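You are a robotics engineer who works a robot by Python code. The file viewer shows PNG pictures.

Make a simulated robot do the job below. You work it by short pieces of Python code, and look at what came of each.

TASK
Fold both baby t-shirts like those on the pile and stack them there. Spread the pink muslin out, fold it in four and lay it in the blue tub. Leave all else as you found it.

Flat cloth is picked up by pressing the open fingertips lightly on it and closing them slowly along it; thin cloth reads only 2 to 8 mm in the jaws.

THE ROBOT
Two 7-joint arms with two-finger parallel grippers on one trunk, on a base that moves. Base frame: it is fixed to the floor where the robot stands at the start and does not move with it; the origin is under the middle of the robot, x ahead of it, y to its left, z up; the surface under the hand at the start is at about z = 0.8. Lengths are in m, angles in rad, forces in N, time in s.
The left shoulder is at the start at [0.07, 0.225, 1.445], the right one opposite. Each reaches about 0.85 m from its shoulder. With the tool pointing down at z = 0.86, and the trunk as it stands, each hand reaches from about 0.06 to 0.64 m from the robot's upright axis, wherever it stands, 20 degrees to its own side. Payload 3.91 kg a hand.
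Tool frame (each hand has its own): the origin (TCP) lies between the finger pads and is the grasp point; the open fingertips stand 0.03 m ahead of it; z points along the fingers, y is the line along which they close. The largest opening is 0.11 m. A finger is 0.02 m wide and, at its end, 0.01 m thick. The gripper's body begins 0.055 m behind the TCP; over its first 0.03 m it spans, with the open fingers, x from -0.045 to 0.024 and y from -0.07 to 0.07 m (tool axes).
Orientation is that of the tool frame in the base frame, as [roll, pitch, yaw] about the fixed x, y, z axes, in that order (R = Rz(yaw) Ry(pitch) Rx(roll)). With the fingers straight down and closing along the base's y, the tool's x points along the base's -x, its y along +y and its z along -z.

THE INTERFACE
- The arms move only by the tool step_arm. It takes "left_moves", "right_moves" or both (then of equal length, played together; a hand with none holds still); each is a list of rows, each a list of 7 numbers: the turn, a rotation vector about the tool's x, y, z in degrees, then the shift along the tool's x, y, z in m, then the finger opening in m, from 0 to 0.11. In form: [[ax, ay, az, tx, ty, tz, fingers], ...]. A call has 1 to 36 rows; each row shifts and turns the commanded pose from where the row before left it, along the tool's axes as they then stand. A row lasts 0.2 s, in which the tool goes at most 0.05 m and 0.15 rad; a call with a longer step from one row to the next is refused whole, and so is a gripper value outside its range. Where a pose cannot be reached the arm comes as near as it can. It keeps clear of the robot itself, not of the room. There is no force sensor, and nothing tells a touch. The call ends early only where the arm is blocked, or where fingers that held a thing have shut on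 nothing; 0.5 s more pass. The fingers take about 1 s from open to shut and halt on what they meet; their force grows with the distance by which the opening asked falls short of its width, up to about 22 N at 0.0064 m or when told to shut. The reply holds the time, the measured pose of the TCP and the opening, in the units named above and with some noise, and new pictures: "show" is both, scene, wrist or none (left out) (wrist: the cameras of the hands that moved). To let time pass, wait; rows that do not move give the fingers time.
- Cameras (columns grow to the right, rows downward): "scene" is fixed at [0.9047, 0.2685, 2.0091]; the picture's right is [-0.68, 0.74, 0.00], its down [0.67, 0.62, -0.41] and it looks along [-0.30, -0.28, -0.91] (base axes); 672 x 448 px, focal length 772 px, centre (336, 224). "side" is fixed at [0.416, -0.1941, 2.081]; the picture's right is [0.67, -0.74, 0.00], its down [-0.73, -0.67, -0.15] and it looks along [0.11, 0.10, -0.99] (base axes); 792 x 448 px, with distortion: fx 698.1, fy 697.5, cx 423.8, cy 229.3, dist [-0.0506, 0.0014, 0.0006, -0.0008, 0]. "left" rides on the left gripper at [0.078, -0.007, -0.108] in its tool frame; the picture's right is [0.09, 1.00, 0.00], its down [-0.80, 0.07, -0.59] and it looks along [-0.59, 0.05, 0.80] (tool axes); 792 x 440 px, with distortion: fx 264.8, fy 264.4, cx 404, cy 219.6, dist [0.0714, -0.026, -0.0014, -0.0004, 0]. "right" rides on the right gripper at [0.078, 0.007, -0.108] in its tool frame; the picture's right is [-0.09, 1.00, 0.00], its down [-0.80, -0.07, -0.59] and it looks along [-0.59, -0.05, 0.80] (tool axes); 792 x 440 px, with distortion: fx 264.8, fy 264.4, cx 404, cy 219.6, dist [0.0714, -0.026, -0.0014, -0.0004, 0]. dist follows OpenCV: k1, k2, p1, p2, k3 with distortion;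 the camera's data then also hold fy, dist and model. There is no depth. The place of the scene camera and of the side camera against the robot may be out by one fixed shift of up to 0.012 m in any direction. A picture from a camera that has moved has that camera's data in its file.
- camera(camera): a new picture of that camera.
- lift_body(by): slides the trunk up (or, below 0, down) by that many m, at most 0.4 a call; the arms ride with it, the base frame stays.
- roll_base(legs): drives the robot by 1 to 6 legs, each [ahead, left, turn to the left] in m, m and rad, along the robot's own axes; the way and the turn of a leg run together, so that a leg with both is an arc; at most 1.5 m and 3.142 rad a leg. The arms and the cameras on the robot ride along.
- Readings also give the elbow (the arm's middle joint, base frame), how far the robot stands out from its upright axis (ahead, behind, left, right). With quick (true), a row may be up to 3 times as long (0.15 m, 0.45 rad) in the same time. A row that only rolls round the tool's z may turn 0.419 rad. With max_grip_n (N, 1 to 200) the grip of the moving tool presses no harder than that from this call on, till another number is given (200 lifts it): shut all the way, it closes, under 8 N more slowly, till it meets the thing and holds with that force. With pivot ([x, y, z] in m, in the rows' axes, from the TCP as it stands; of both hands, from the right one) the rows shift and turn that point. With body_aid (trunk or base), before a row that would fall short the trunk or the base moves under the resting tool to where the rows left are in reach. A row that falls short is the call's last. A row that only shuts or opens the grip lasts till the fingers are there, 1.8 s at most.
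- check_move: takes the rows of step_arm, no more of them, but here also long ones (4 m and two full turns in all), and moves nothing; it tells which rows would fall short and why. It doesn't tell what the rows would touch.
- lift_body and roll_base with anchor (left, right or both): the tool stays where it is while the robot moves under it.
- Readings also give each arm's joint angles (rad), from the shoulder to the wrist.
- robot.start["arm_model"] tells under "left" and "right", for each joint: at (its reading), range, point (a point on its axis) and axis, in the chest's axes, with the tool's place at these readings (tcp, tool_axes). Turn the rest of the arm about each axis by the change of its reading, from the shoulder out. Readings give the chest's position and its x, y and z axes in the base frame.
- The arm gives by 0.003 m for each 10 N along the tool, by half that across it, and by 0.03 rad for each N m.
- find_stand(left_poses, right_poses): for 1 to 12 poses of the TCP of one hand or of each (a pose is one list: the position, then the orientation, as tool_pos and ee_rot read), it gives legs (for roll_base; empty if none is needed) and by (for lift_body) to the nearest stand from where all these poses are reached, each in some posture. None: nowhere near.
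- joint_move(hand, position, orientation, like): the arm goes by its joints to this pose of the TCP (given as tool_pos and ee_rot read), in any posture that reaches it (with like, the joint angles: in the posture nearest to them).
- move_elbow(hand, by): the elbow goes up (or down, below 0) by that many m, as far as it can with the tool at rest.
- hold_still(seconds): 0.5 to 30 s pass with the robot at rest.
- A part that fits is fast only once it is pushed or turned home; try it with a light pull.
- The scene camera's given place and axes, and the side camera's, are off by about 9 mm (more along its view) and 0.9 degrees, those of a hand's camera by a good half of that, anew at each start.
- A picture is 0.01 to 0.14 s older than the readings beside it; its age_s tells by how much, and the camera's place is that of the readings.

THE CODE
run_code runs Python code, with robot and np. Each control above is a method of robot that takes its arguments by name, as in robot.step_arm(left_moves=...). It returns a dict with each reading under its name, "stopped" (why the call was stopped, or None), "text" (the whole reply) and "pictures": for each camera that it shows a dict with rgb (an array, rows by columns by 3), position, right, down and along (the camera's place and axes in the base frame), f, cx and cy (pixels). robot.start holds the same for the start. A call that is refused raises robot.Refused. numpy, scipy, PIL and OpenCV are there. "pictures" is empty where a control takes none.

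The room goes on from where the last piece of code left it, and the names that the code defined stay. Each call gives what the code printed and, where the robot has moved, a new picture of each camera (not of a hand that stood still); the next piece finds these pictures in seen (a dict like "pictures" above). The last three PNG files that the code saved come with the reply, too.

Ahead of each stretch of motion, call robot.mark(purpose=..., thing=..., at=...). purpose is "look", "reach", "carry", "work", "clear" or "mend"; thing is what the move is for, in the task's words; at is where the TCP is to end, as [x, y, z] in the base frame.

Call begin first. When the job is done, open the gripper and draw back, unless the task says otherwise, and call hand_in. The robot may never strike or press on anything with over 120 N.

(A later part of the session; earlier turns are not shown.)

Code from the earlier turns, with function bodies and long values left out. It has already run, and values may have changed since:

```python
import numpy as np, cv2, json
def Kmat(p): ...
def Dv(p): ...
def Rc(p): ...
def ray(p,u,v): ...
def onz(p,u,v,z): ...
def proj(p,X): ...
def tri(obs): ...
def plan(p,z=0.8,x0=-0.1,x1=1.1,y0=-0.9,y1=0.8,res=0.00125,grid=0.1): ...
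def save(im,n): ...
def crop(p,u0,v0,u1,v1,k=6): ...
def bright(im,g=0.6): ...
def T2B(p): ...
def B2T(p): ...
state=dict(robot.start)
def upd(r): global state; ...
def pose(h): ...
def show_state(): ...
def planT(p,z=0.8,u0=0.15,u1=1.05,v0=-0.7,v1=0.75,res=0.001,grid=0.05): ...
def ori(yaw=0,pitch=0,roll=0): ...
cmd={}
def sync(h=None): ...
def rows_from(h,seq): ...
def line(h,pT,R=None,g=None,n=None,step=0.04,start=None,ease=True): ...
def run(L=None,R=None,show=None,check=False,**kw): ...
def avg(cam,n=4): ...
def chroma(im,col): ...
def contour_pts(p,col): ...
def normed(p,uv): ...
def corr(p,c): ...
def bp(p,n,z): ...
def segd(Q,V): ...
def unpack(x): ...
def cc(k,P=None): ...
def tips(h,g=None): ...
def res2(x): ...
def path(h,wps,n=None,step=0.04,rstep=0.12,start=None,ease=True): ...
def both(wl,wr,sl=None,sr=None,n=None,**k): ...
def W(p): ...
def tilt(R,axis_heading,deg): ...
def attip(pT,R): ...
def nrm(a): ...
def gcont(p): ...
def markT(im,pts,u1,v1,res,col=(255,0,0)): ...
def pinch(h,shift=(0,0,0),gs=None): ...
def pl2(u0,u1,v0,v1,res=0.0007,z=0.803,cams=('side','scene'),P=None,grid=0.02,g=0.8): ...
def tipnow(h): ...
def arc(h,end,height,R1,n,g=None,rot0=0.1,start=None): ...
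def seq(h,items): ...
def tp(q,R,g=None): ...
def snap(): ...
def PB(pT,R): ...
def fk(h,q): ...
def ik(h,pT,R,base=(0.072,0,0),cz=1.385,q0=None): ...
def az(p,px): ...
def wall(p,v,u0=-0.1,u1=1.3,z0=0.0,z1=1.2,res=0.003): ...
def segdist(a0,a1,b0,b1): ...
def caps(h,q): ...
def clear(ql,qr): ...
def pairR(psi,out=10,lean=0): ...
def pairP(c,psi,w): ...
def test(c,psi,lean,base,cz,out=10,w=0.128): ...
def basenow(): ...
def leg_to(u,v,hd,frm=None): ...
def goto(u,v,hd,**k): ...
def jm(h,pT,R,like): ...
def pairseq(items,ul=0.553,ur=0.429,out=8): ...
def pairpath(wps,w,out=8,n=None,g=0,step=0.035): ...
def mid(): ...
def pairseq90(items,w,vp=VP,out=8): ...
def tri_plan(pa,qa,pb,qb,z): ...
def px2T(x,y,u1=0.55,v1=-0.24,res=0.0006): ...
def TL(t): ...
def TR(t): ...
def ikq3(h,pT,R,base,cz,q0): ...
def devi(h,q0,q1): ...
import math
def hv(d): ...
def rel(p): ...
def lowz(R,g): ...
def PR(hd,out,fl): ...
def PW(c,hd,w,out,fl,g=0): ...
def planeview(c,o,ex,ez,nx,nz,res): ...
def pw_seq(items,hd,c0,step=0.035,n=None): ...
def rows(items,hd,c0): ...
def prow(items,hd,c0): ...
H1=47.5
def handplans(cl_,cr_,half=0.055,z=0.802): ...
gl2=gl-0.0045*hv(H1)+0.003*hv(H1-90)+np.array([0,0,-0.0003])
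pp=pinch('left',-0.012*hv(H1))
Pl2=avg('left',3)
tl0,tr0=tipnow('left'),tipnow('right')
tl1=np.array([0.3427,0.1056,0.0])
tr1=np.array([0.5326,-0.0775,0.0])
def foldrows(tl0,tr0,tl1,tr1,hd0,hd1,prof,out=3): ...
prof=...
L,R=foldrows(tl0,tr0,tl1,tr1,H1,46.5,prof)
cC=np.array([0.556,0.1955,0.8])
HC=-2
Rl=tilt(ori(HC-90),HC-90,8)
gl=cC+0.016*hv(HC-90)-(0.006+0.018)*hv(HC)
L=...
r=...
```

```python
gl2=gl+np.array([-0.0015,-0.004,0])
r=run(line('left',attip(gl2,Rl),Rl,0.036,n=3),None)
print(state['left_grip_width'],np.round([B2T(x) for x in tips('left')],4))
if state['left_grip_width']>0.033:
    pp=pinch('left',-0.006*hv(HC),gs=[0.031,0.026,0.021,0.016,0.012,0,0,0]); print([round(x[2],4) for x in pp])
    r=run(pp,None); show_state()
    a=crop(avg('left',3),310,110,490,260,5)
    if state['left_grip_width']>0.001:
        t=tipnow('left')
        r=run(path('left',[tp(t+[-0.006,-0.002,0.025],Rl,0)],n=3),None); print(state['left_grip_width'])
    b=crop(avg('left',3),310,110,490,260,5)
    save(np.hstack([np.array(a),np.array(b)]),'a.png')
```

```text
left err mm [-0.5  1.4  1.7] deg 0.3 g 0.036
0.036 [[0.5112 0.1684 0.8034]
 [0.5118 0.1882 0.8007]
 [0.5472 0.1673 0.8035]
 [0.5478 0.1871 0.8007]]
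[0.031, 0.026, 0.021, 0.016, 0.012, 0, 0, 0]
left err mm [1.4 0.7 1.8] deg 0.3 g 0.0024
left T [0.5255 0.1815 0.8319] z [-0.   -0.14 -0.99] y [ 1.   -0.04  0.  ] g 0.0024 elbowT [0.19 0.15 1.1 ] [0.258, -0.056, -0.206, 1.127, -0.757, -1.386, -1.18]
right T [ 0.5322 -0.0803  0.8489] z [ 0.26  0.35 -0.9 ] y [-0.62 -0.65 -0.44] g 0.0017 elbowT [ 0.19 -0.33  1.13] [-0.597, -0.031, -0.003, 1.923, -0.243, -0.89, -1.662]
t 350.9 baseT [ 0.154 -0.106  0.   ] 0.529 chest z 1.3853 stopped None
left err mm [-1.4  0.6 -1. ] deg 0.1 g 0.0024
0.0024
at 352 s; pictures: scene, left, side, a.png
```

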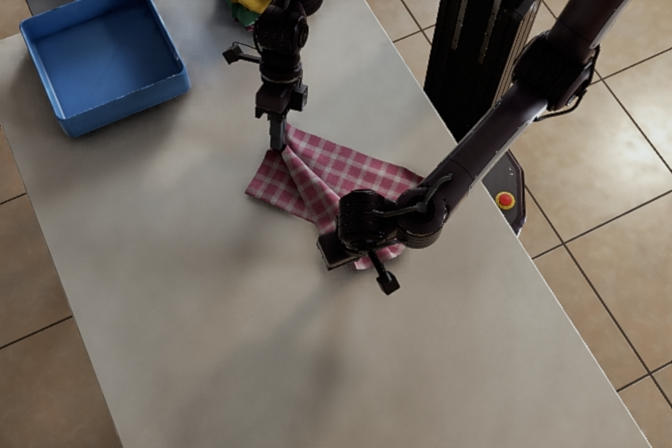

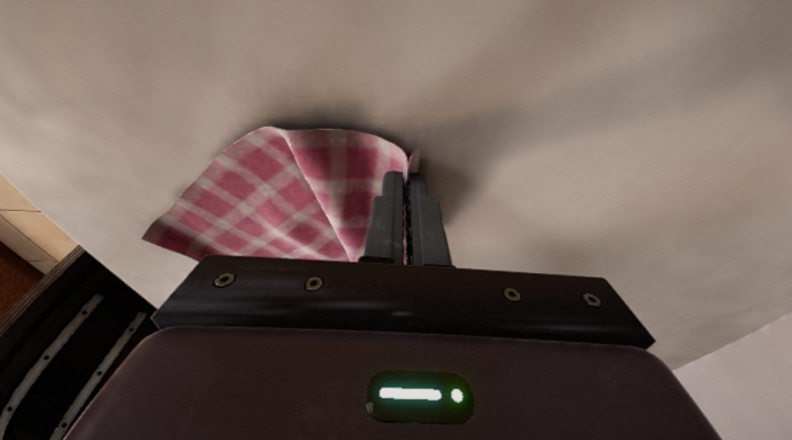

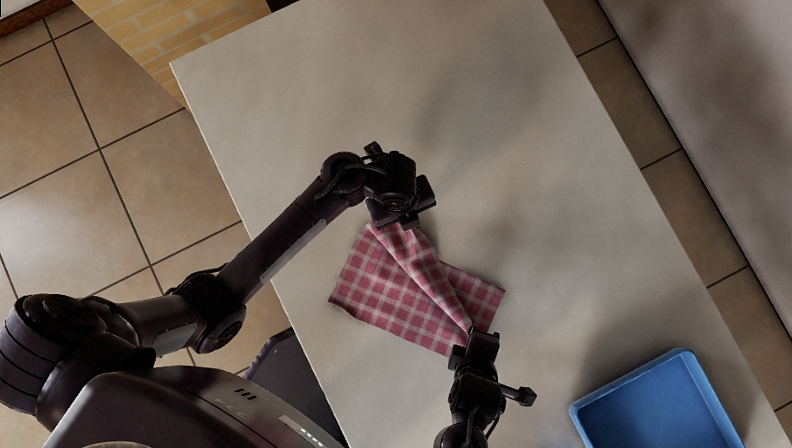

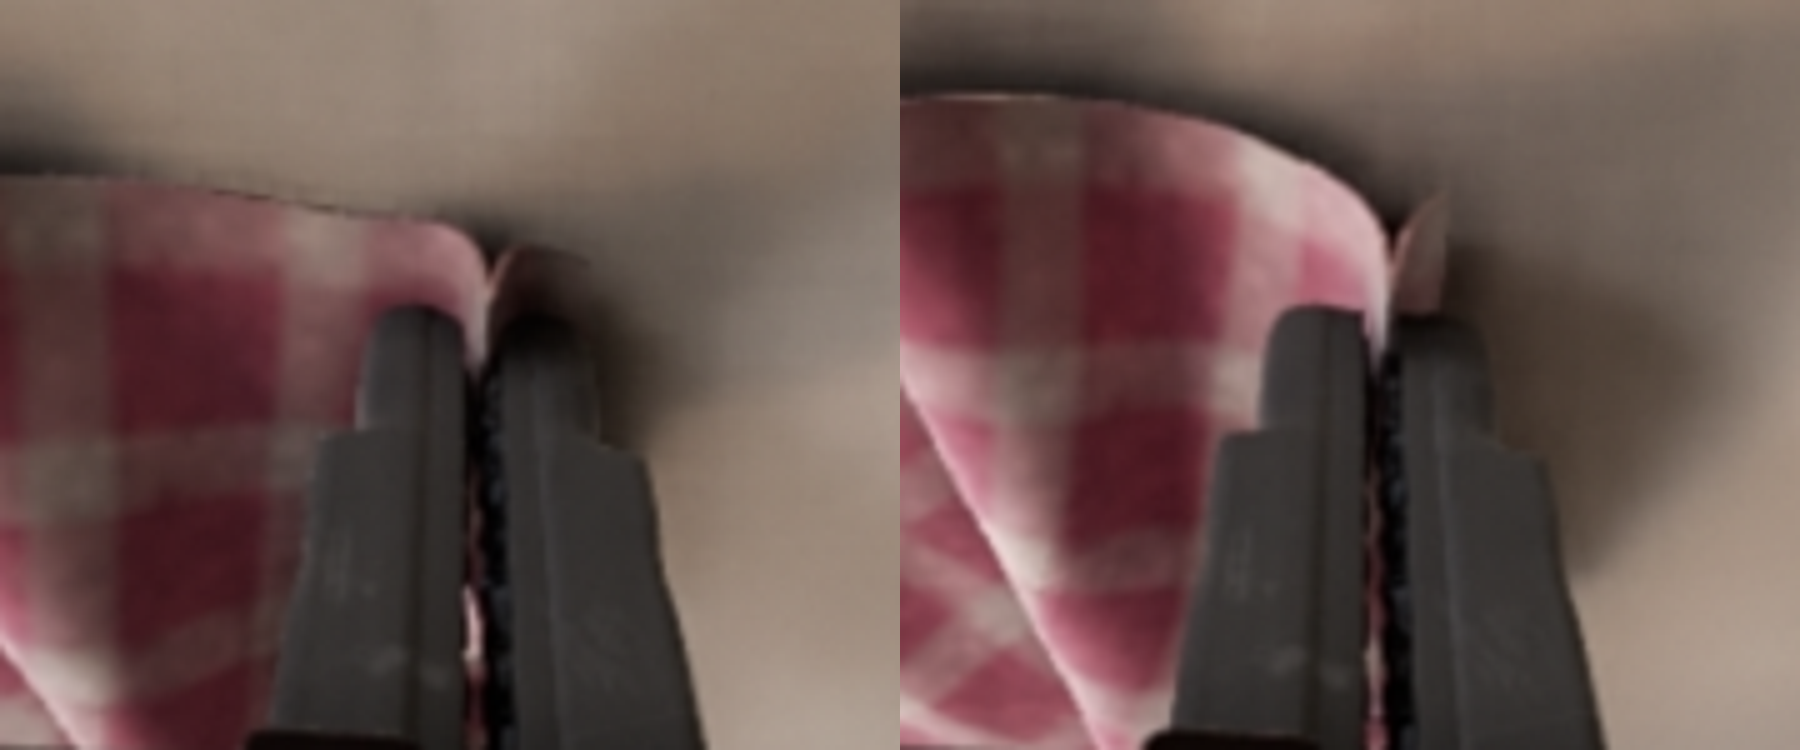

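```python
tl0,tr0=tipnow('left'),tipnow('right'); print(tl0,tr0)
tl1=np.array([0.364,0.114,0.0]); tr1=np.array([0.520,-0.087,0.0])
L=[];R=[]
for (f,z,fl) in [(0.05,0.838,2),(0.14,0.852,4),(0.26,0.863,7),(0.39,0.869,10),(0.52,0.868,14),(0.65,0.861,18),(0.77,0.850,21),(0.87,0.837,24),(0.94,0.826,26),(0.97,0.821,26)]:
    q=tl0+(tl1-tl0)*f+0.012*math.sin(math.pi*f)*hv(110); q[2]=z
    Rq=PR(HC+(39-HC)*min(1,f/0.95),8-4*f,fl)[0]; L.append((T2B(attip(q,Rq)),Rq,0))
    q2=tr0+(tr1-tr0)*f; q2[2]=0.822+0.006*math.sin(math.pi*f)
    Rq=PR(46.5-7.5*f,3,26)[1]; R.append((T2B(attip(q2,Rq)),Rq,0))
    print(round(np.linalg.norm(q-q2),4),end=' ')
r=run(L,R,check=True)
if 'short' not in r['text']:
    robot.mark(purpose='work',thing='pink muslin',at=W(tl1+[0,0,0.845]))
    r=run(L,R); show_state()
    P={'side':avg('side',4),'scene':avg('scene',4)}
    save(pl2(0.28,0.68,-0.14,0.26,0.0005,0.804,P=P,grid=0.02),'a.png')
    save(handplans(tl1,tr1,half=0.07,z=0.803),'b.png')
```

```text
[0.51795988 0.17455673 0.82539173] [ 0.5401519  -0.06887802  0.822     ]
0.2453 0.2476 0.2507 0.2534 0.2548 0.2547 0.2541 0.2537 0.2538 0.2541 every row is in reach
left err mm [-1.7  0.6 -1.4] deg 0.4 g 0.0024
right err mm [-0.4 -0.6  0. ] deg 0.2 g 0.0017
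left T [0.355  0.1109 0.8465] z [ 0.39  0.22 -0.9 ] y [0.7  0.56 0.44] g 0.0024 elbowT [0.02 0.27 1.13] [0.0, 0.646, -1.339, 1.892, 0.691, -1.065, -0.695]
right T [ 0.511  -0.0966  0.8495] z [ 0.3   0.32 -0.9 ] y [-0.7  -0.57 -0.44] g 0.0017 elbowT [ 0.17 -0.35  1.14] [-0.698, -0.035, -0.051, 1.977, -0.086, -0.838, -1.656]
t 354.4 baseT [ 0.154 -0.106  0.   ] 0.529 chest z 1.3843 stopped None
left [[0.3717, 0.1089, 0.8197], [0.3597, 0.1249, 0.8185], [0.3734, 0.1102, 0.8208], [0.3614, 0.1262, 0.8196]]
right [[0.5142, -0.079, 0.8234], [0.5272, -0.0942, 0.8224], [0.513, -0.08, 0.8226], [0.526, -0.0952, 0.8217]]
at 354 s; pictures: scene, right, left, side, a.png, b.png
```

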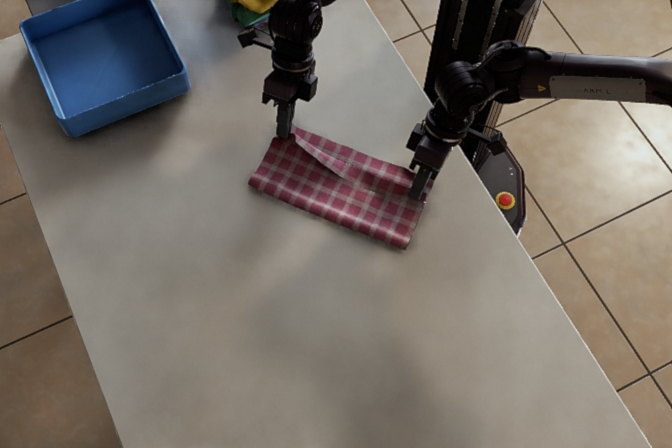

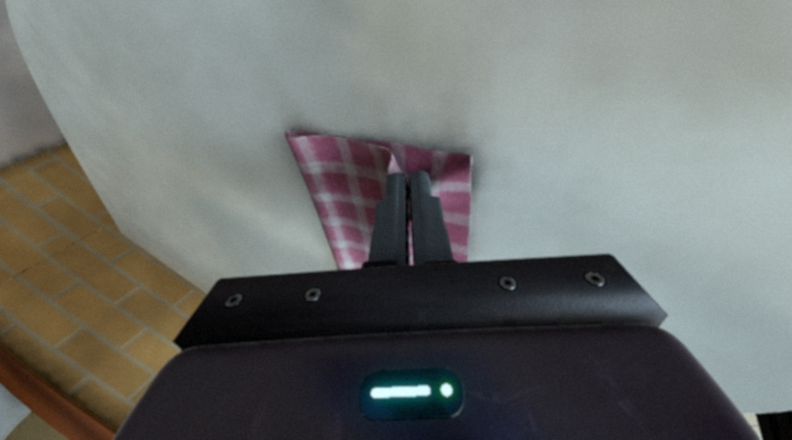

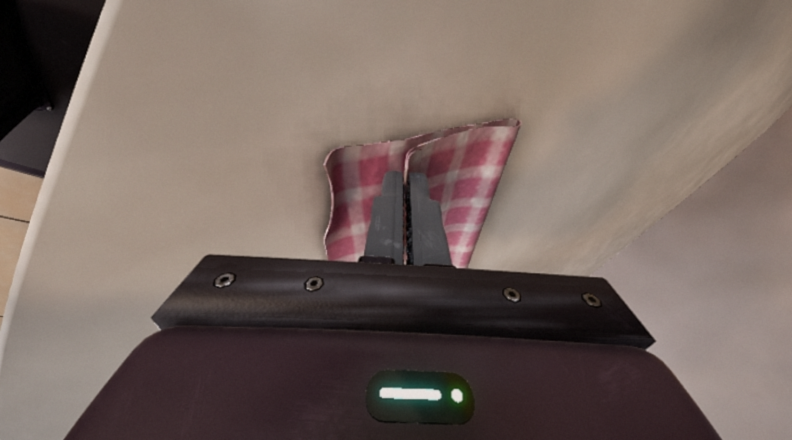

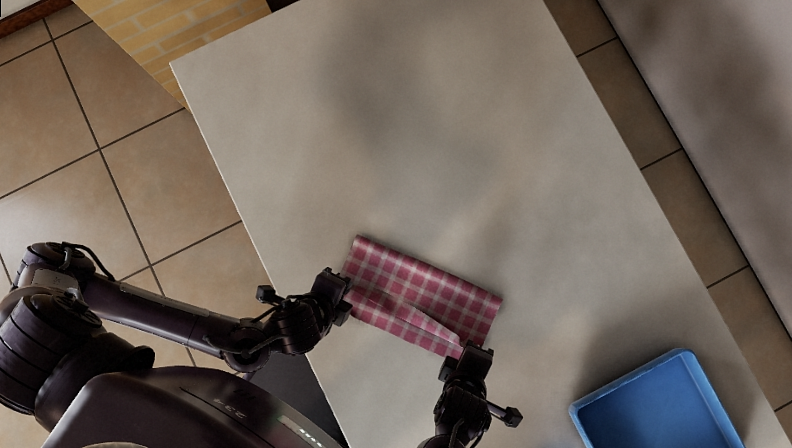

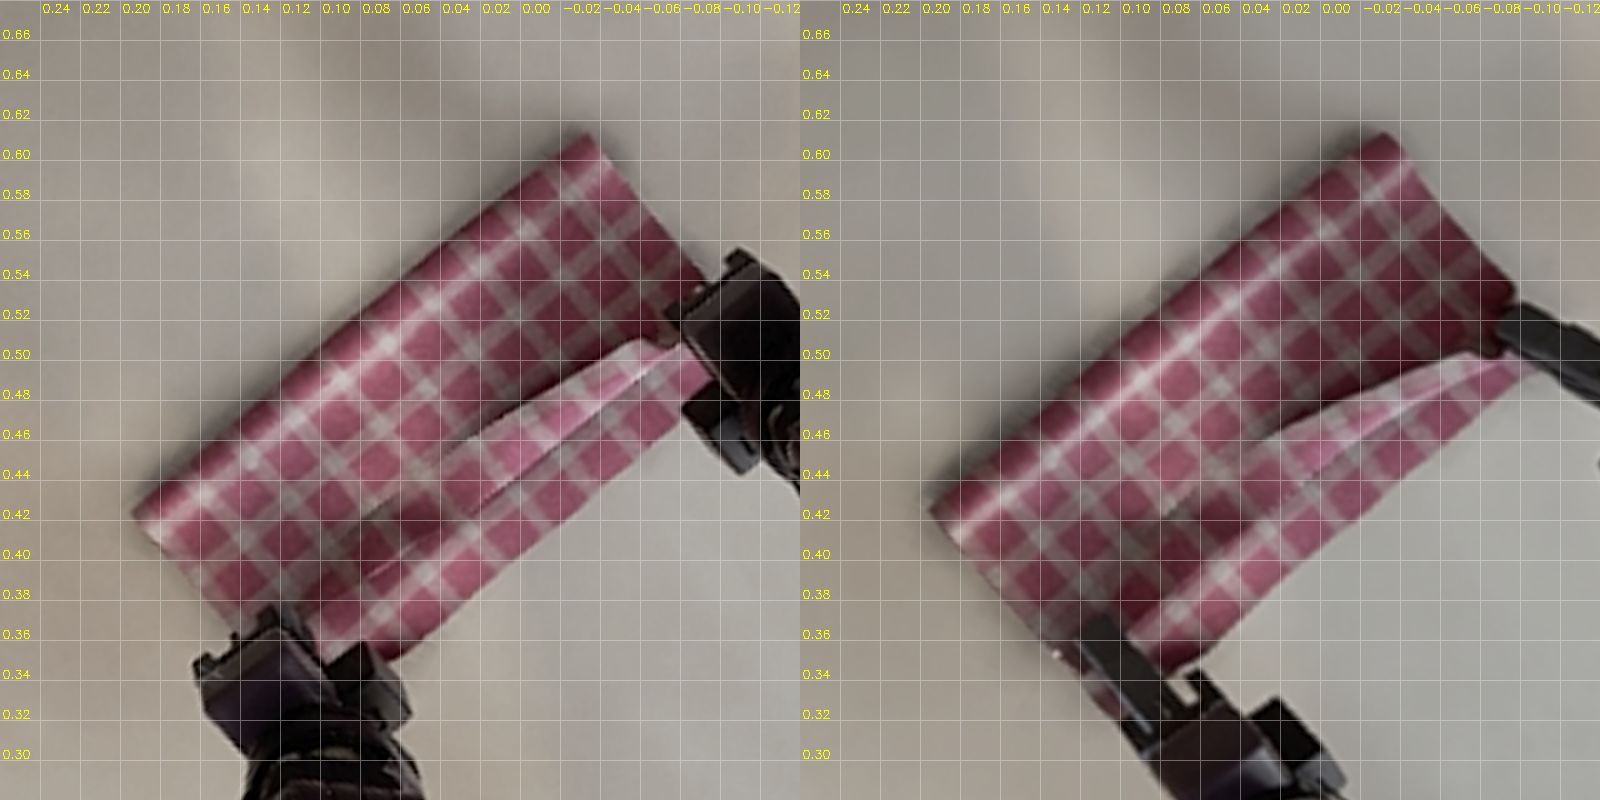

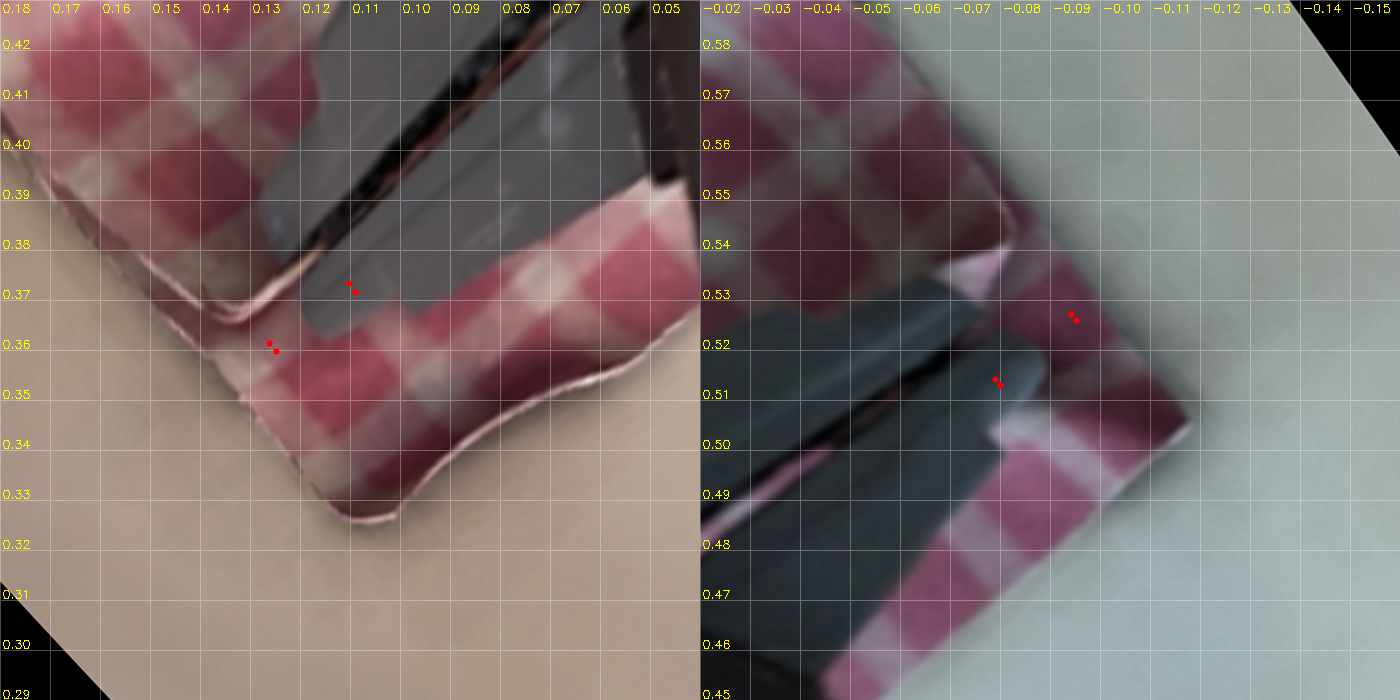

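```python
tl0,tr0=tipnow('left'),tipnow('right'); HF=39.5
L=[];R=[]
for (s,z,fl,g) in [(-0.002,0.816,25,0),(-0.002,0.815,24,0.02),(-0.003,0.814,20,0.022),(-0.012,0.812,15,0.022),(-0.024,0.811,10,0.022),(-0.037,0.8105,6,0.022),(-0.049,0.811,4,0.022),(-0.056,0.817,3,0.022),(-0.056,0.835,3,0.024),(-0.045,0.86,3,0.028),(-0.03,0.88,3,0.03)]:
    Rq=PR(HF,2,fl)
    for lst,t0,Rr2,k in ((L,tl0,Rq[0],1.0),(R,tr0,Rq[1],0.9)):
        q=t0+k*s*hv(HF); q[2]=z; lst.append((T2B(attip(q,Rr2)),Rr2,g))
r=run(L,R,check=True)
if 'short' not in r['text']:
    robot.mark(purpose='clear',thing='pink muslin',at=W(tl0-0.03*hv(HF)+[0,0,0.09]))
    r=run(L,R); show_state()
    P={'side':avg('side',4),'scene':avg('scene',4)}
    save(pl2(0.28,0.68,-0.14,0.26,0.0005,0.804,P=P,grid=0.02),'a.png')
    save(handplans(tl1,tr1,half=0.07,z=0.803),'b.png')
```

```text
every row is in reach
left err mm [-0.7  0.1 -0.7] deg 0.1 g 0.0302
right err mm [-0.2 -0.6 -0.1] deg 0.2 g 0.0307
left T [0.3425 0.0977 0.9092] z [ 0.06  0.01 -1.  ] y [0.77 0.64 0.05] g 0.0302 elbowT [-0.03  0.14  1.11] [-0.412, 0.318, -0.592, 2.101, -0.003, -1.527, -0.749]
right T [ 0.499  -0.1061  0.9098] z [ 0.02  0.06 -1.  ] y [-0.77 -0.63 -0.05] g 0.0307 elbowT [ 0.22 -0.35  1.12] [-0.545, 0.059, -0.168, 2.122, 0.066, -1.52, -1.62]
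t 357.7 baseT [ 0.154 -0.106  0.   ] 0.529 chest z 1.3843 stopped None
left [[0.3391, 0.0805, 0.8788], [0.3264, 0.096, 0.8781], [0.3623, 0.0997, 0.8804], [0.3496, 0.1152, 0.8797]]
right [[0.5051, -0.0868, 0.8811], [0.5178, -0.1022, 0.8804], [0.4814, -0.1062, 0.8794], [0.4941, -0.1217, 0.8787]]
at 358 s; pictures: scene, right, left, side, a.png, b.png
```

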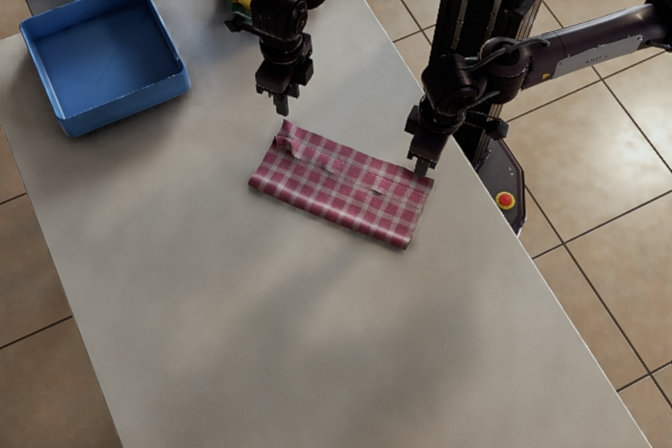

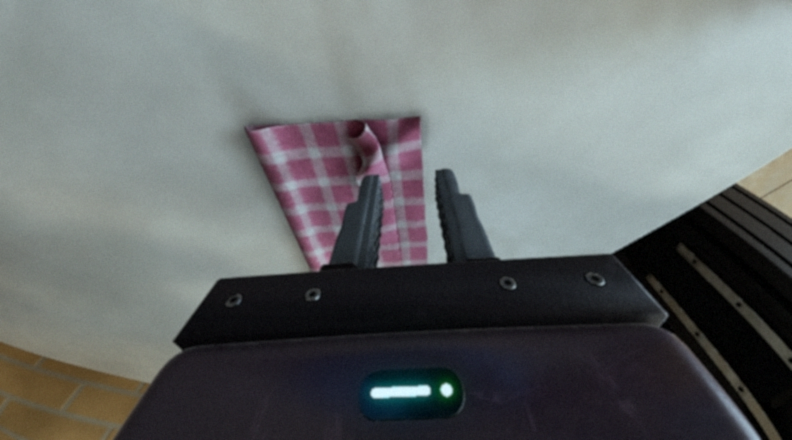

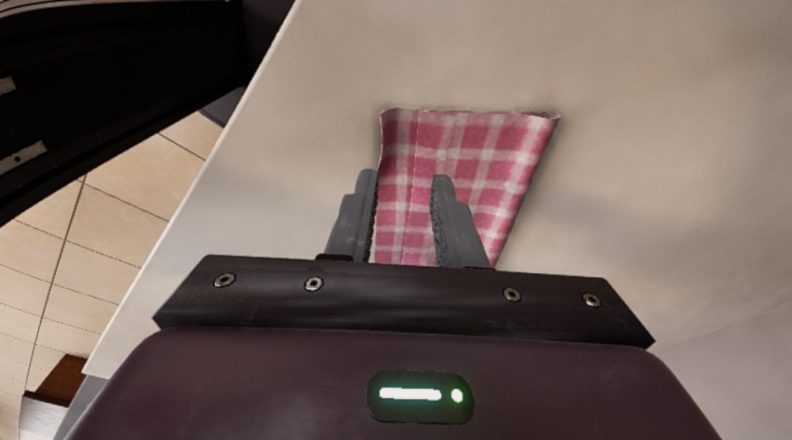

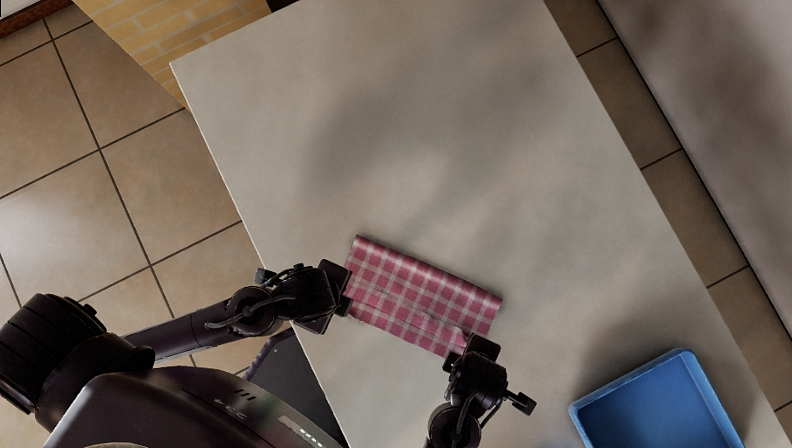

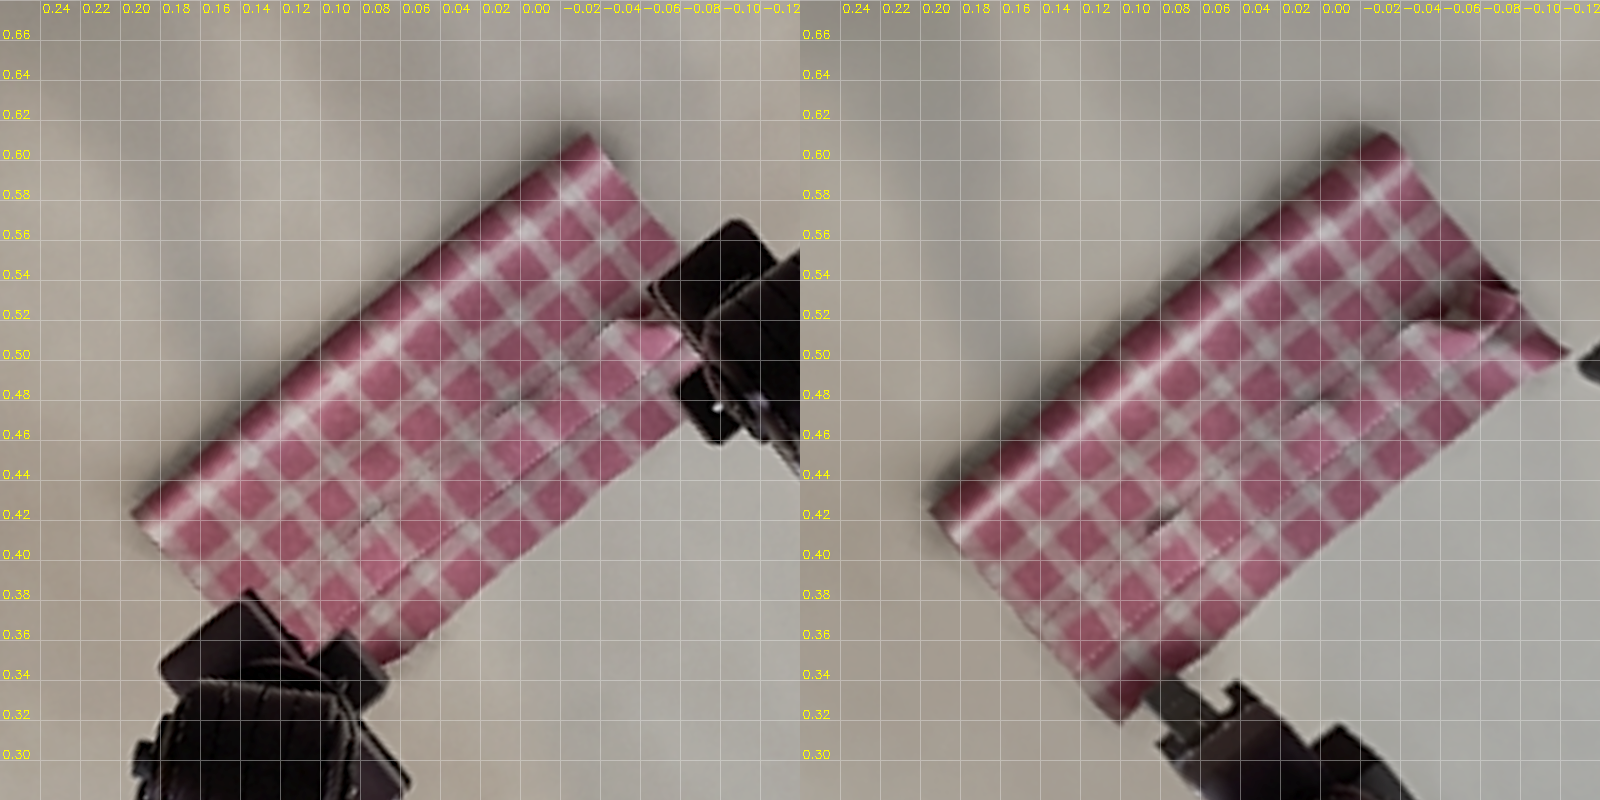

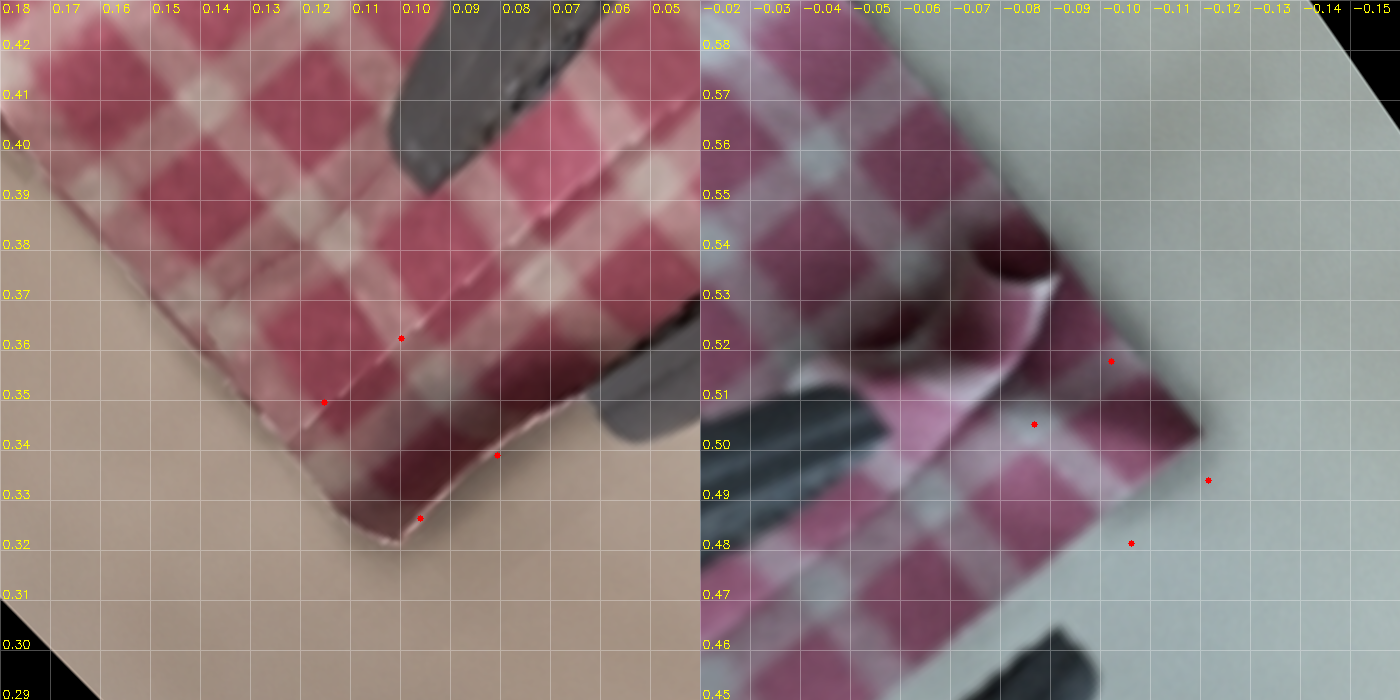

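```python
Pl2=avg('left',8); Pr2=avg('right',8)
save(np.hstack([np.array(crop(Pl2,365,95,575,270,5)),np.array(crop(Pr2,235,100,445,275,5))]),'a.png')
P={'side':avg('side',8),'scene':avg('scene',8)}
save(crop(P['scene'],240,110,445,260,7),'b.png'); save(crop(P['side'],335,225,515,365,7),'c.png')
```

```text
at 358 s; pictures: b.png, c.png
```

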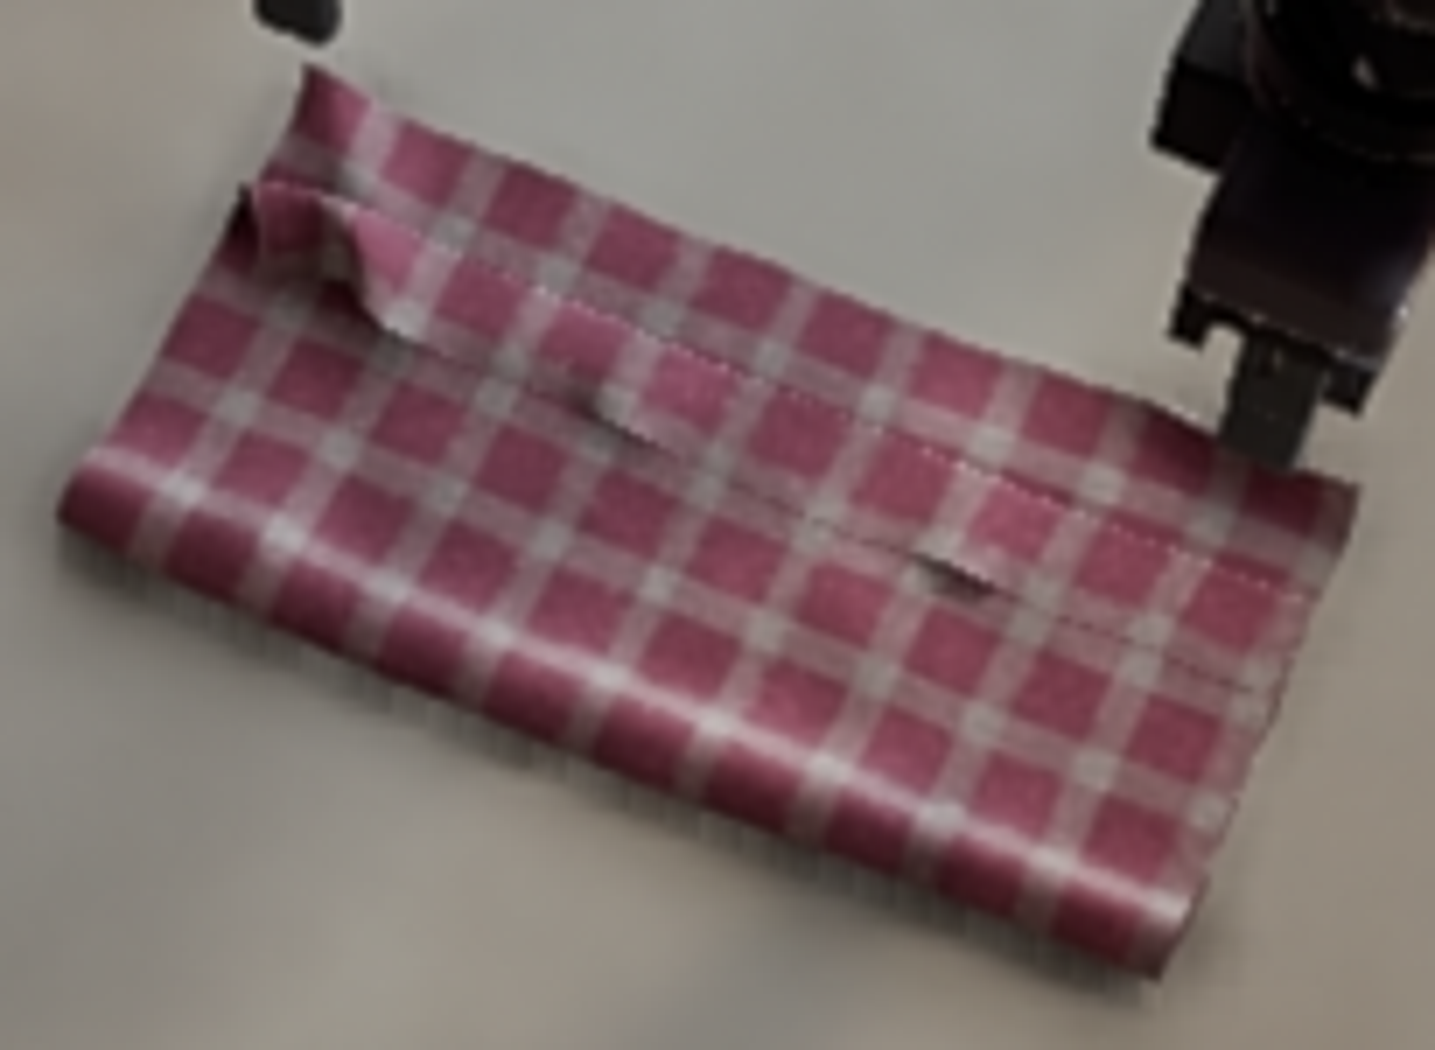

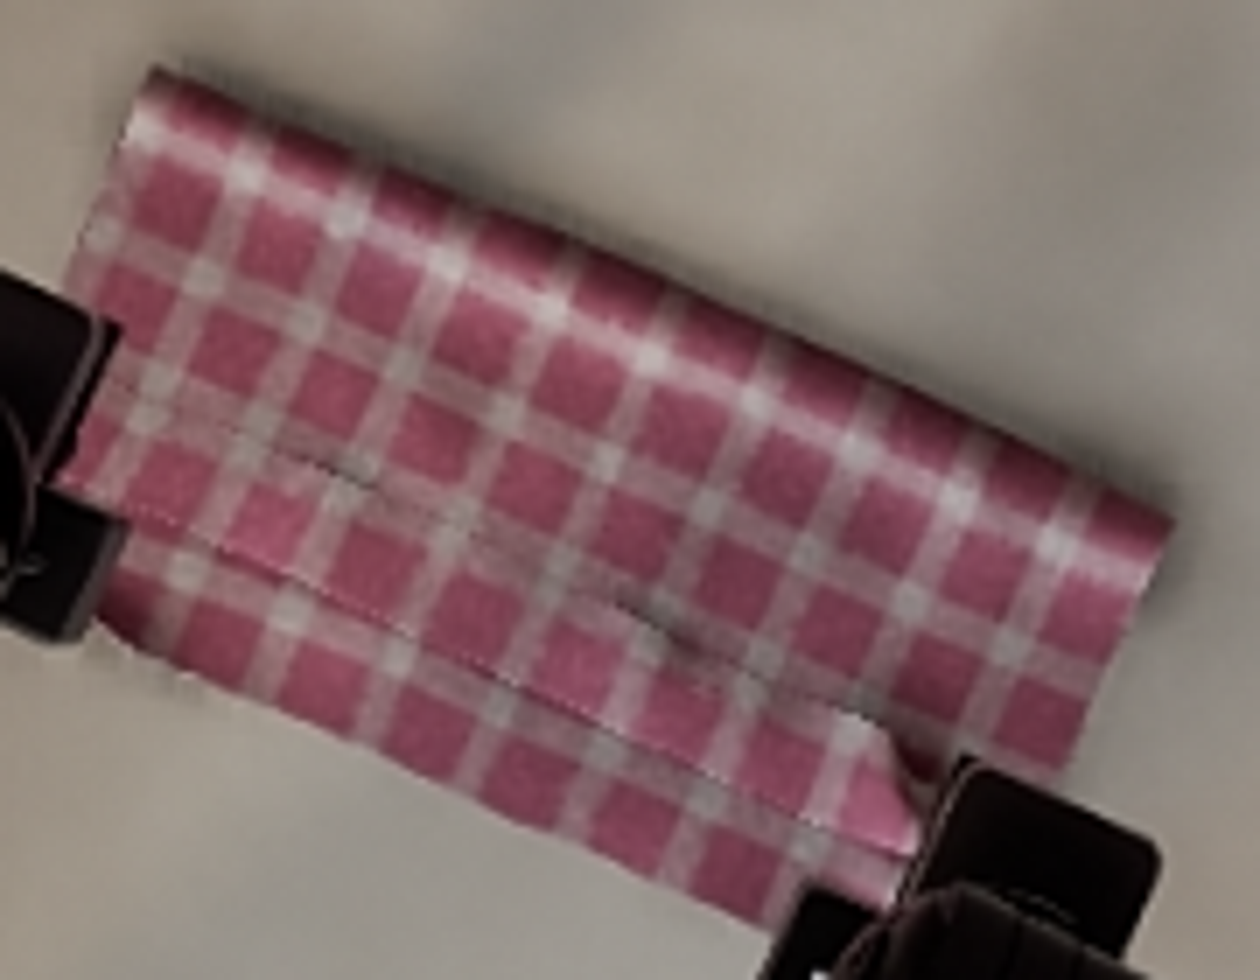

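```python
robot.mark(purpose='reach',thing='pink muslin',at=W([0.555,-0.085,0.85]))
r=goto(0.135,0.305,-40); show_state(); print(r['text'][-60:])
P={'side':avg('side',6),'scene':avg('scene',6)}
save(pl2(0.28,0.66,-0.16,0.22,0.0005,0.804,P=P,grid=0.02),'a.png')
```

```text
base [ 0.136  0.286 -0.715] None
left T [0.391  0.1742 0.9092] z [ 0.02 -0.06 -1.  ] y [ 0.85 -0.53  0.05] g 0.0302 elbowT [0.32 0.54 1.11] [-0.412, 0.318, -0.592, 2.101, -0.003, -1.525, -0.749]
right T [ 0.2478 -0.039   0.9101] z [ 0.06 -0.   -1.  ] y [-0.84  0.53 -0.06] g 0.0307 elbowT [-0.07  0.15  1.12] [-0.545, 0.059, -0.168, 2.122, 0.066, -1.52, -1.62]
t 361.0 baseT [0.136 0.286 0.   ] -0.715 chest z 1.3843 stopped None
1, 0.4654, -0.001], [0.0012, -0.0001, 1.0]]
cut short: leg 1
at 361 s; pictures: scene, right, left, side, a.png
```

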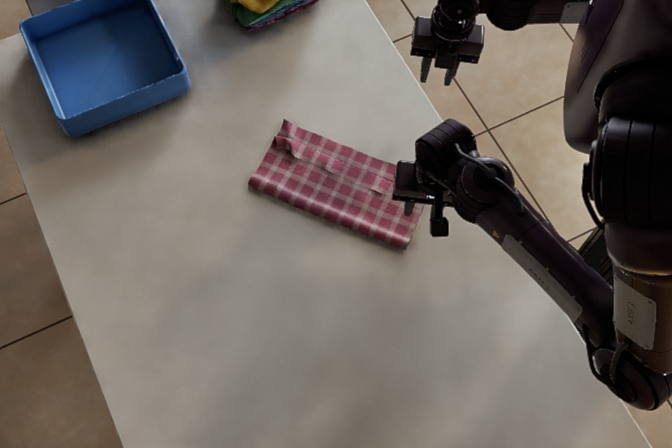

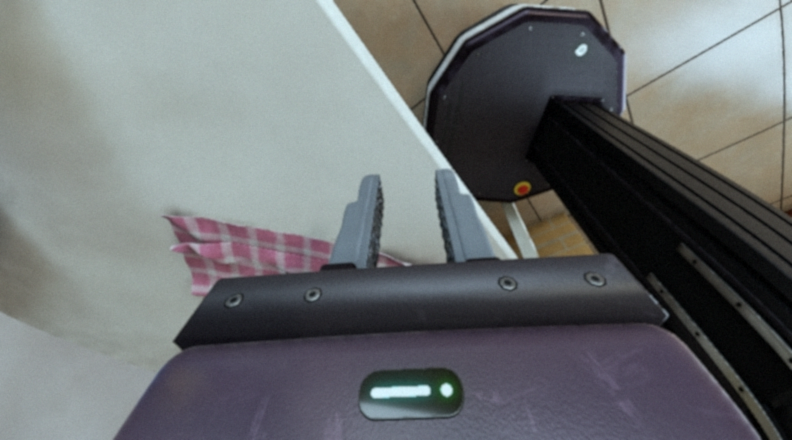

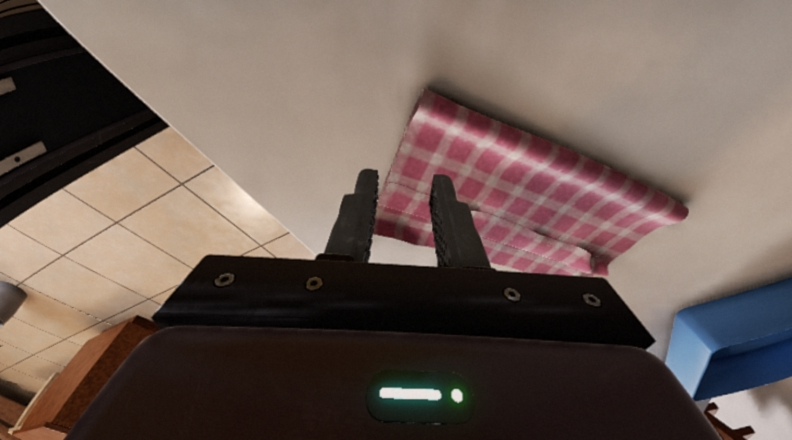

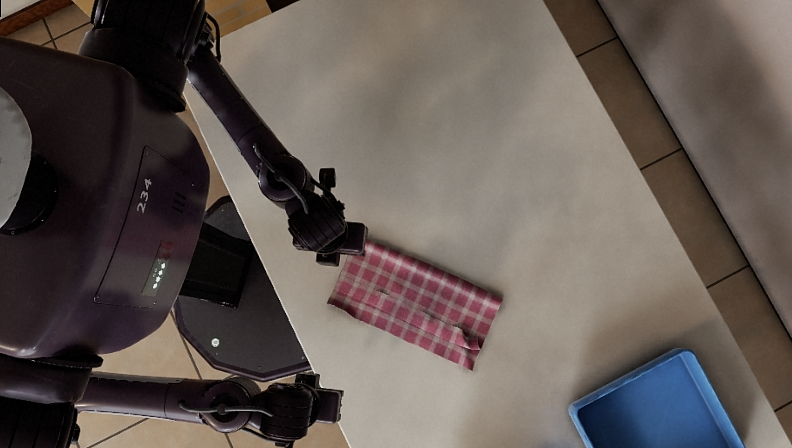

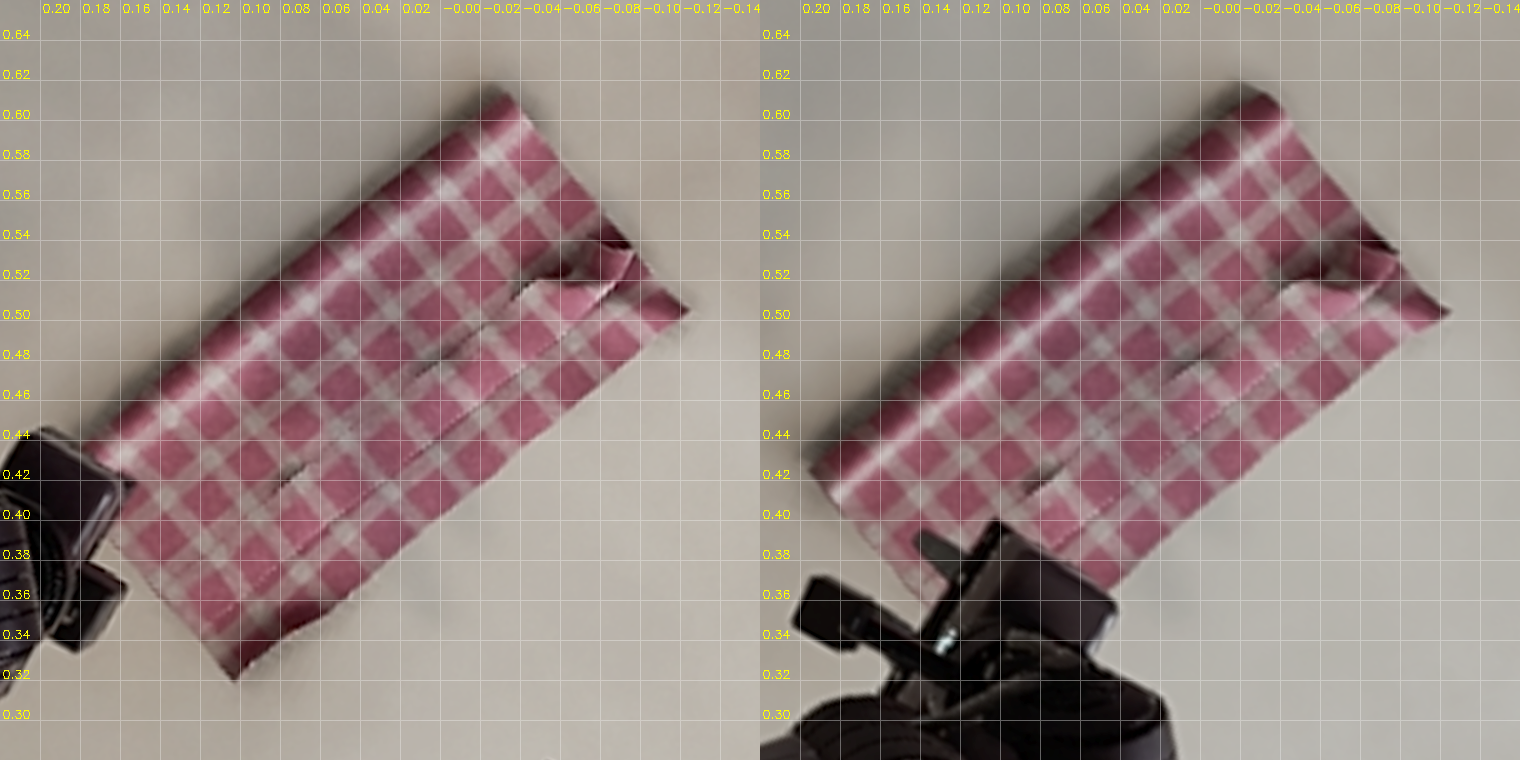

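```python
print(r['text']); print(r['stopped'])
Pr2=avg('right',6); cr=cc('right',{'right':Pr2})
save(bright(np.array(crop(Pr2,400,0,660,280,4))),'a.png')
print('cam',B2T(np.array(cr['position'])))
for px in ((505,204),(515,203),(523,256),(535,255)):
    print(px,[(z,np.round(B2T(onz(cr,px[0],px[1],z))[:2],3).tolist()) for z in (0.0,0.1,0.2,0.3,0.4,0.5,0.6)])
for px in ((510,202),(470,196),(548,192),(427,120),(430,85),(622,110),(624,50),(600,12),(515,8)):
    q=B2T(onz(cr,px[0],px[1],0.21)); print(px,np.round(q[:2],3),round(np.linalg.norm(q[:2]-np.array(basenow()[:2])),3))
```

```text
t: 361.0
left_tool_pos: [0.4276, 0.0203, 0.9092]
left_ee_rot: [3.091, 0.035, 0.639]
left_grip_width: 0.0302
left_joint angles: [-0.412, 0.318, -0.592, 2.101, -0.003, -1.525, -0.749]
left_elbow: [0.49, 0.387, 1.113]
right_tool_pos: [0.2167, -0.1264, 0.9101]
right_ee_rot: [-3.086, 0.033, -2.503]
right_grip_width: 0.0307
right_joint angles: [-0.545, 0.059, -0.168, 2.122, 0.066, -1.52, -1.62]
right_elbow: [-0.013, 0.166, 1.118]
trunk travel left (down, up): [-0.88, 0.06]
robot x, y, heading: [0.231, 0.2172, -1.087]
stands out: [0.35, 0.26, 0.38, 0.29]
chest position: [0.2326, 0.2166, 1.3843]
chest axes: [[0.4654, -0.8851, -0.0007], [0.8851, 0.4654, -0.001], [0.0012, -0.0001, 1.0]]
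cut short: leg 1
None
cam [ 0.19598359 -0.10323746  1.01426785]
(505, 204) [(0.0, [0.296, 0.715]), (0.1, [0.286, 0.634]), (0.2, [0.276, 0.553]), (0.3, [0.267, 0.473]), (0.4, [0.257, 0.392]), (0.5, [0.247, 0.311]), (0.6, [0.237, 0.231])]
(515, 203) [(0.0, [0.258, 0.735]), (0.1, [0.252, 0.652]), (0.2, [0.246, 0.57]), (0.3, [0.24, 0.487]), (0.4, [0.234, 0.404]), (0.5, [0.228, 0.322]), (0.6, [0.221, 0.239])]
(523, 256) [(0.0, [0.362, 1.085]), (0.1, [0.346, 0.967]), (0.2, [0.329, 0.85]), (0.3, [0.313, 0.733]), (0.4, [0.297, 0.616]), (0.5, [0.28, 0.499]), (0.6, [0.264, 0.382])]
(535, 255) [(0.0, [0.309, 1.111]), (0.1, [0.298, 0.991]), (0.2, [0.287, 0.871]), (0.3, [0.276, 0.752]), (0.4, [0.265, 0.632]), (0.5, [0.253, 0.512]), (0.6, [0.242, 0.393])]
(510, 202) [0.258 0.547] 0.288
(470, 196) [0.36  0.442] 0.272
(548, 192) [0.139 0.581] 0.295
(427, 120) [0.334 0.13 ] 0.252
(430, 85) [0.276 0.058] 0.268
(622, 110) [-0.105  0.429] 0.281
(624, 50) [-0.137  0.279] 0.274
(600, 12) [-0.11   0.166] 0.274
(515, 8) [0.036 0.043] 0.263
at 361 s; pictures: a.png
```

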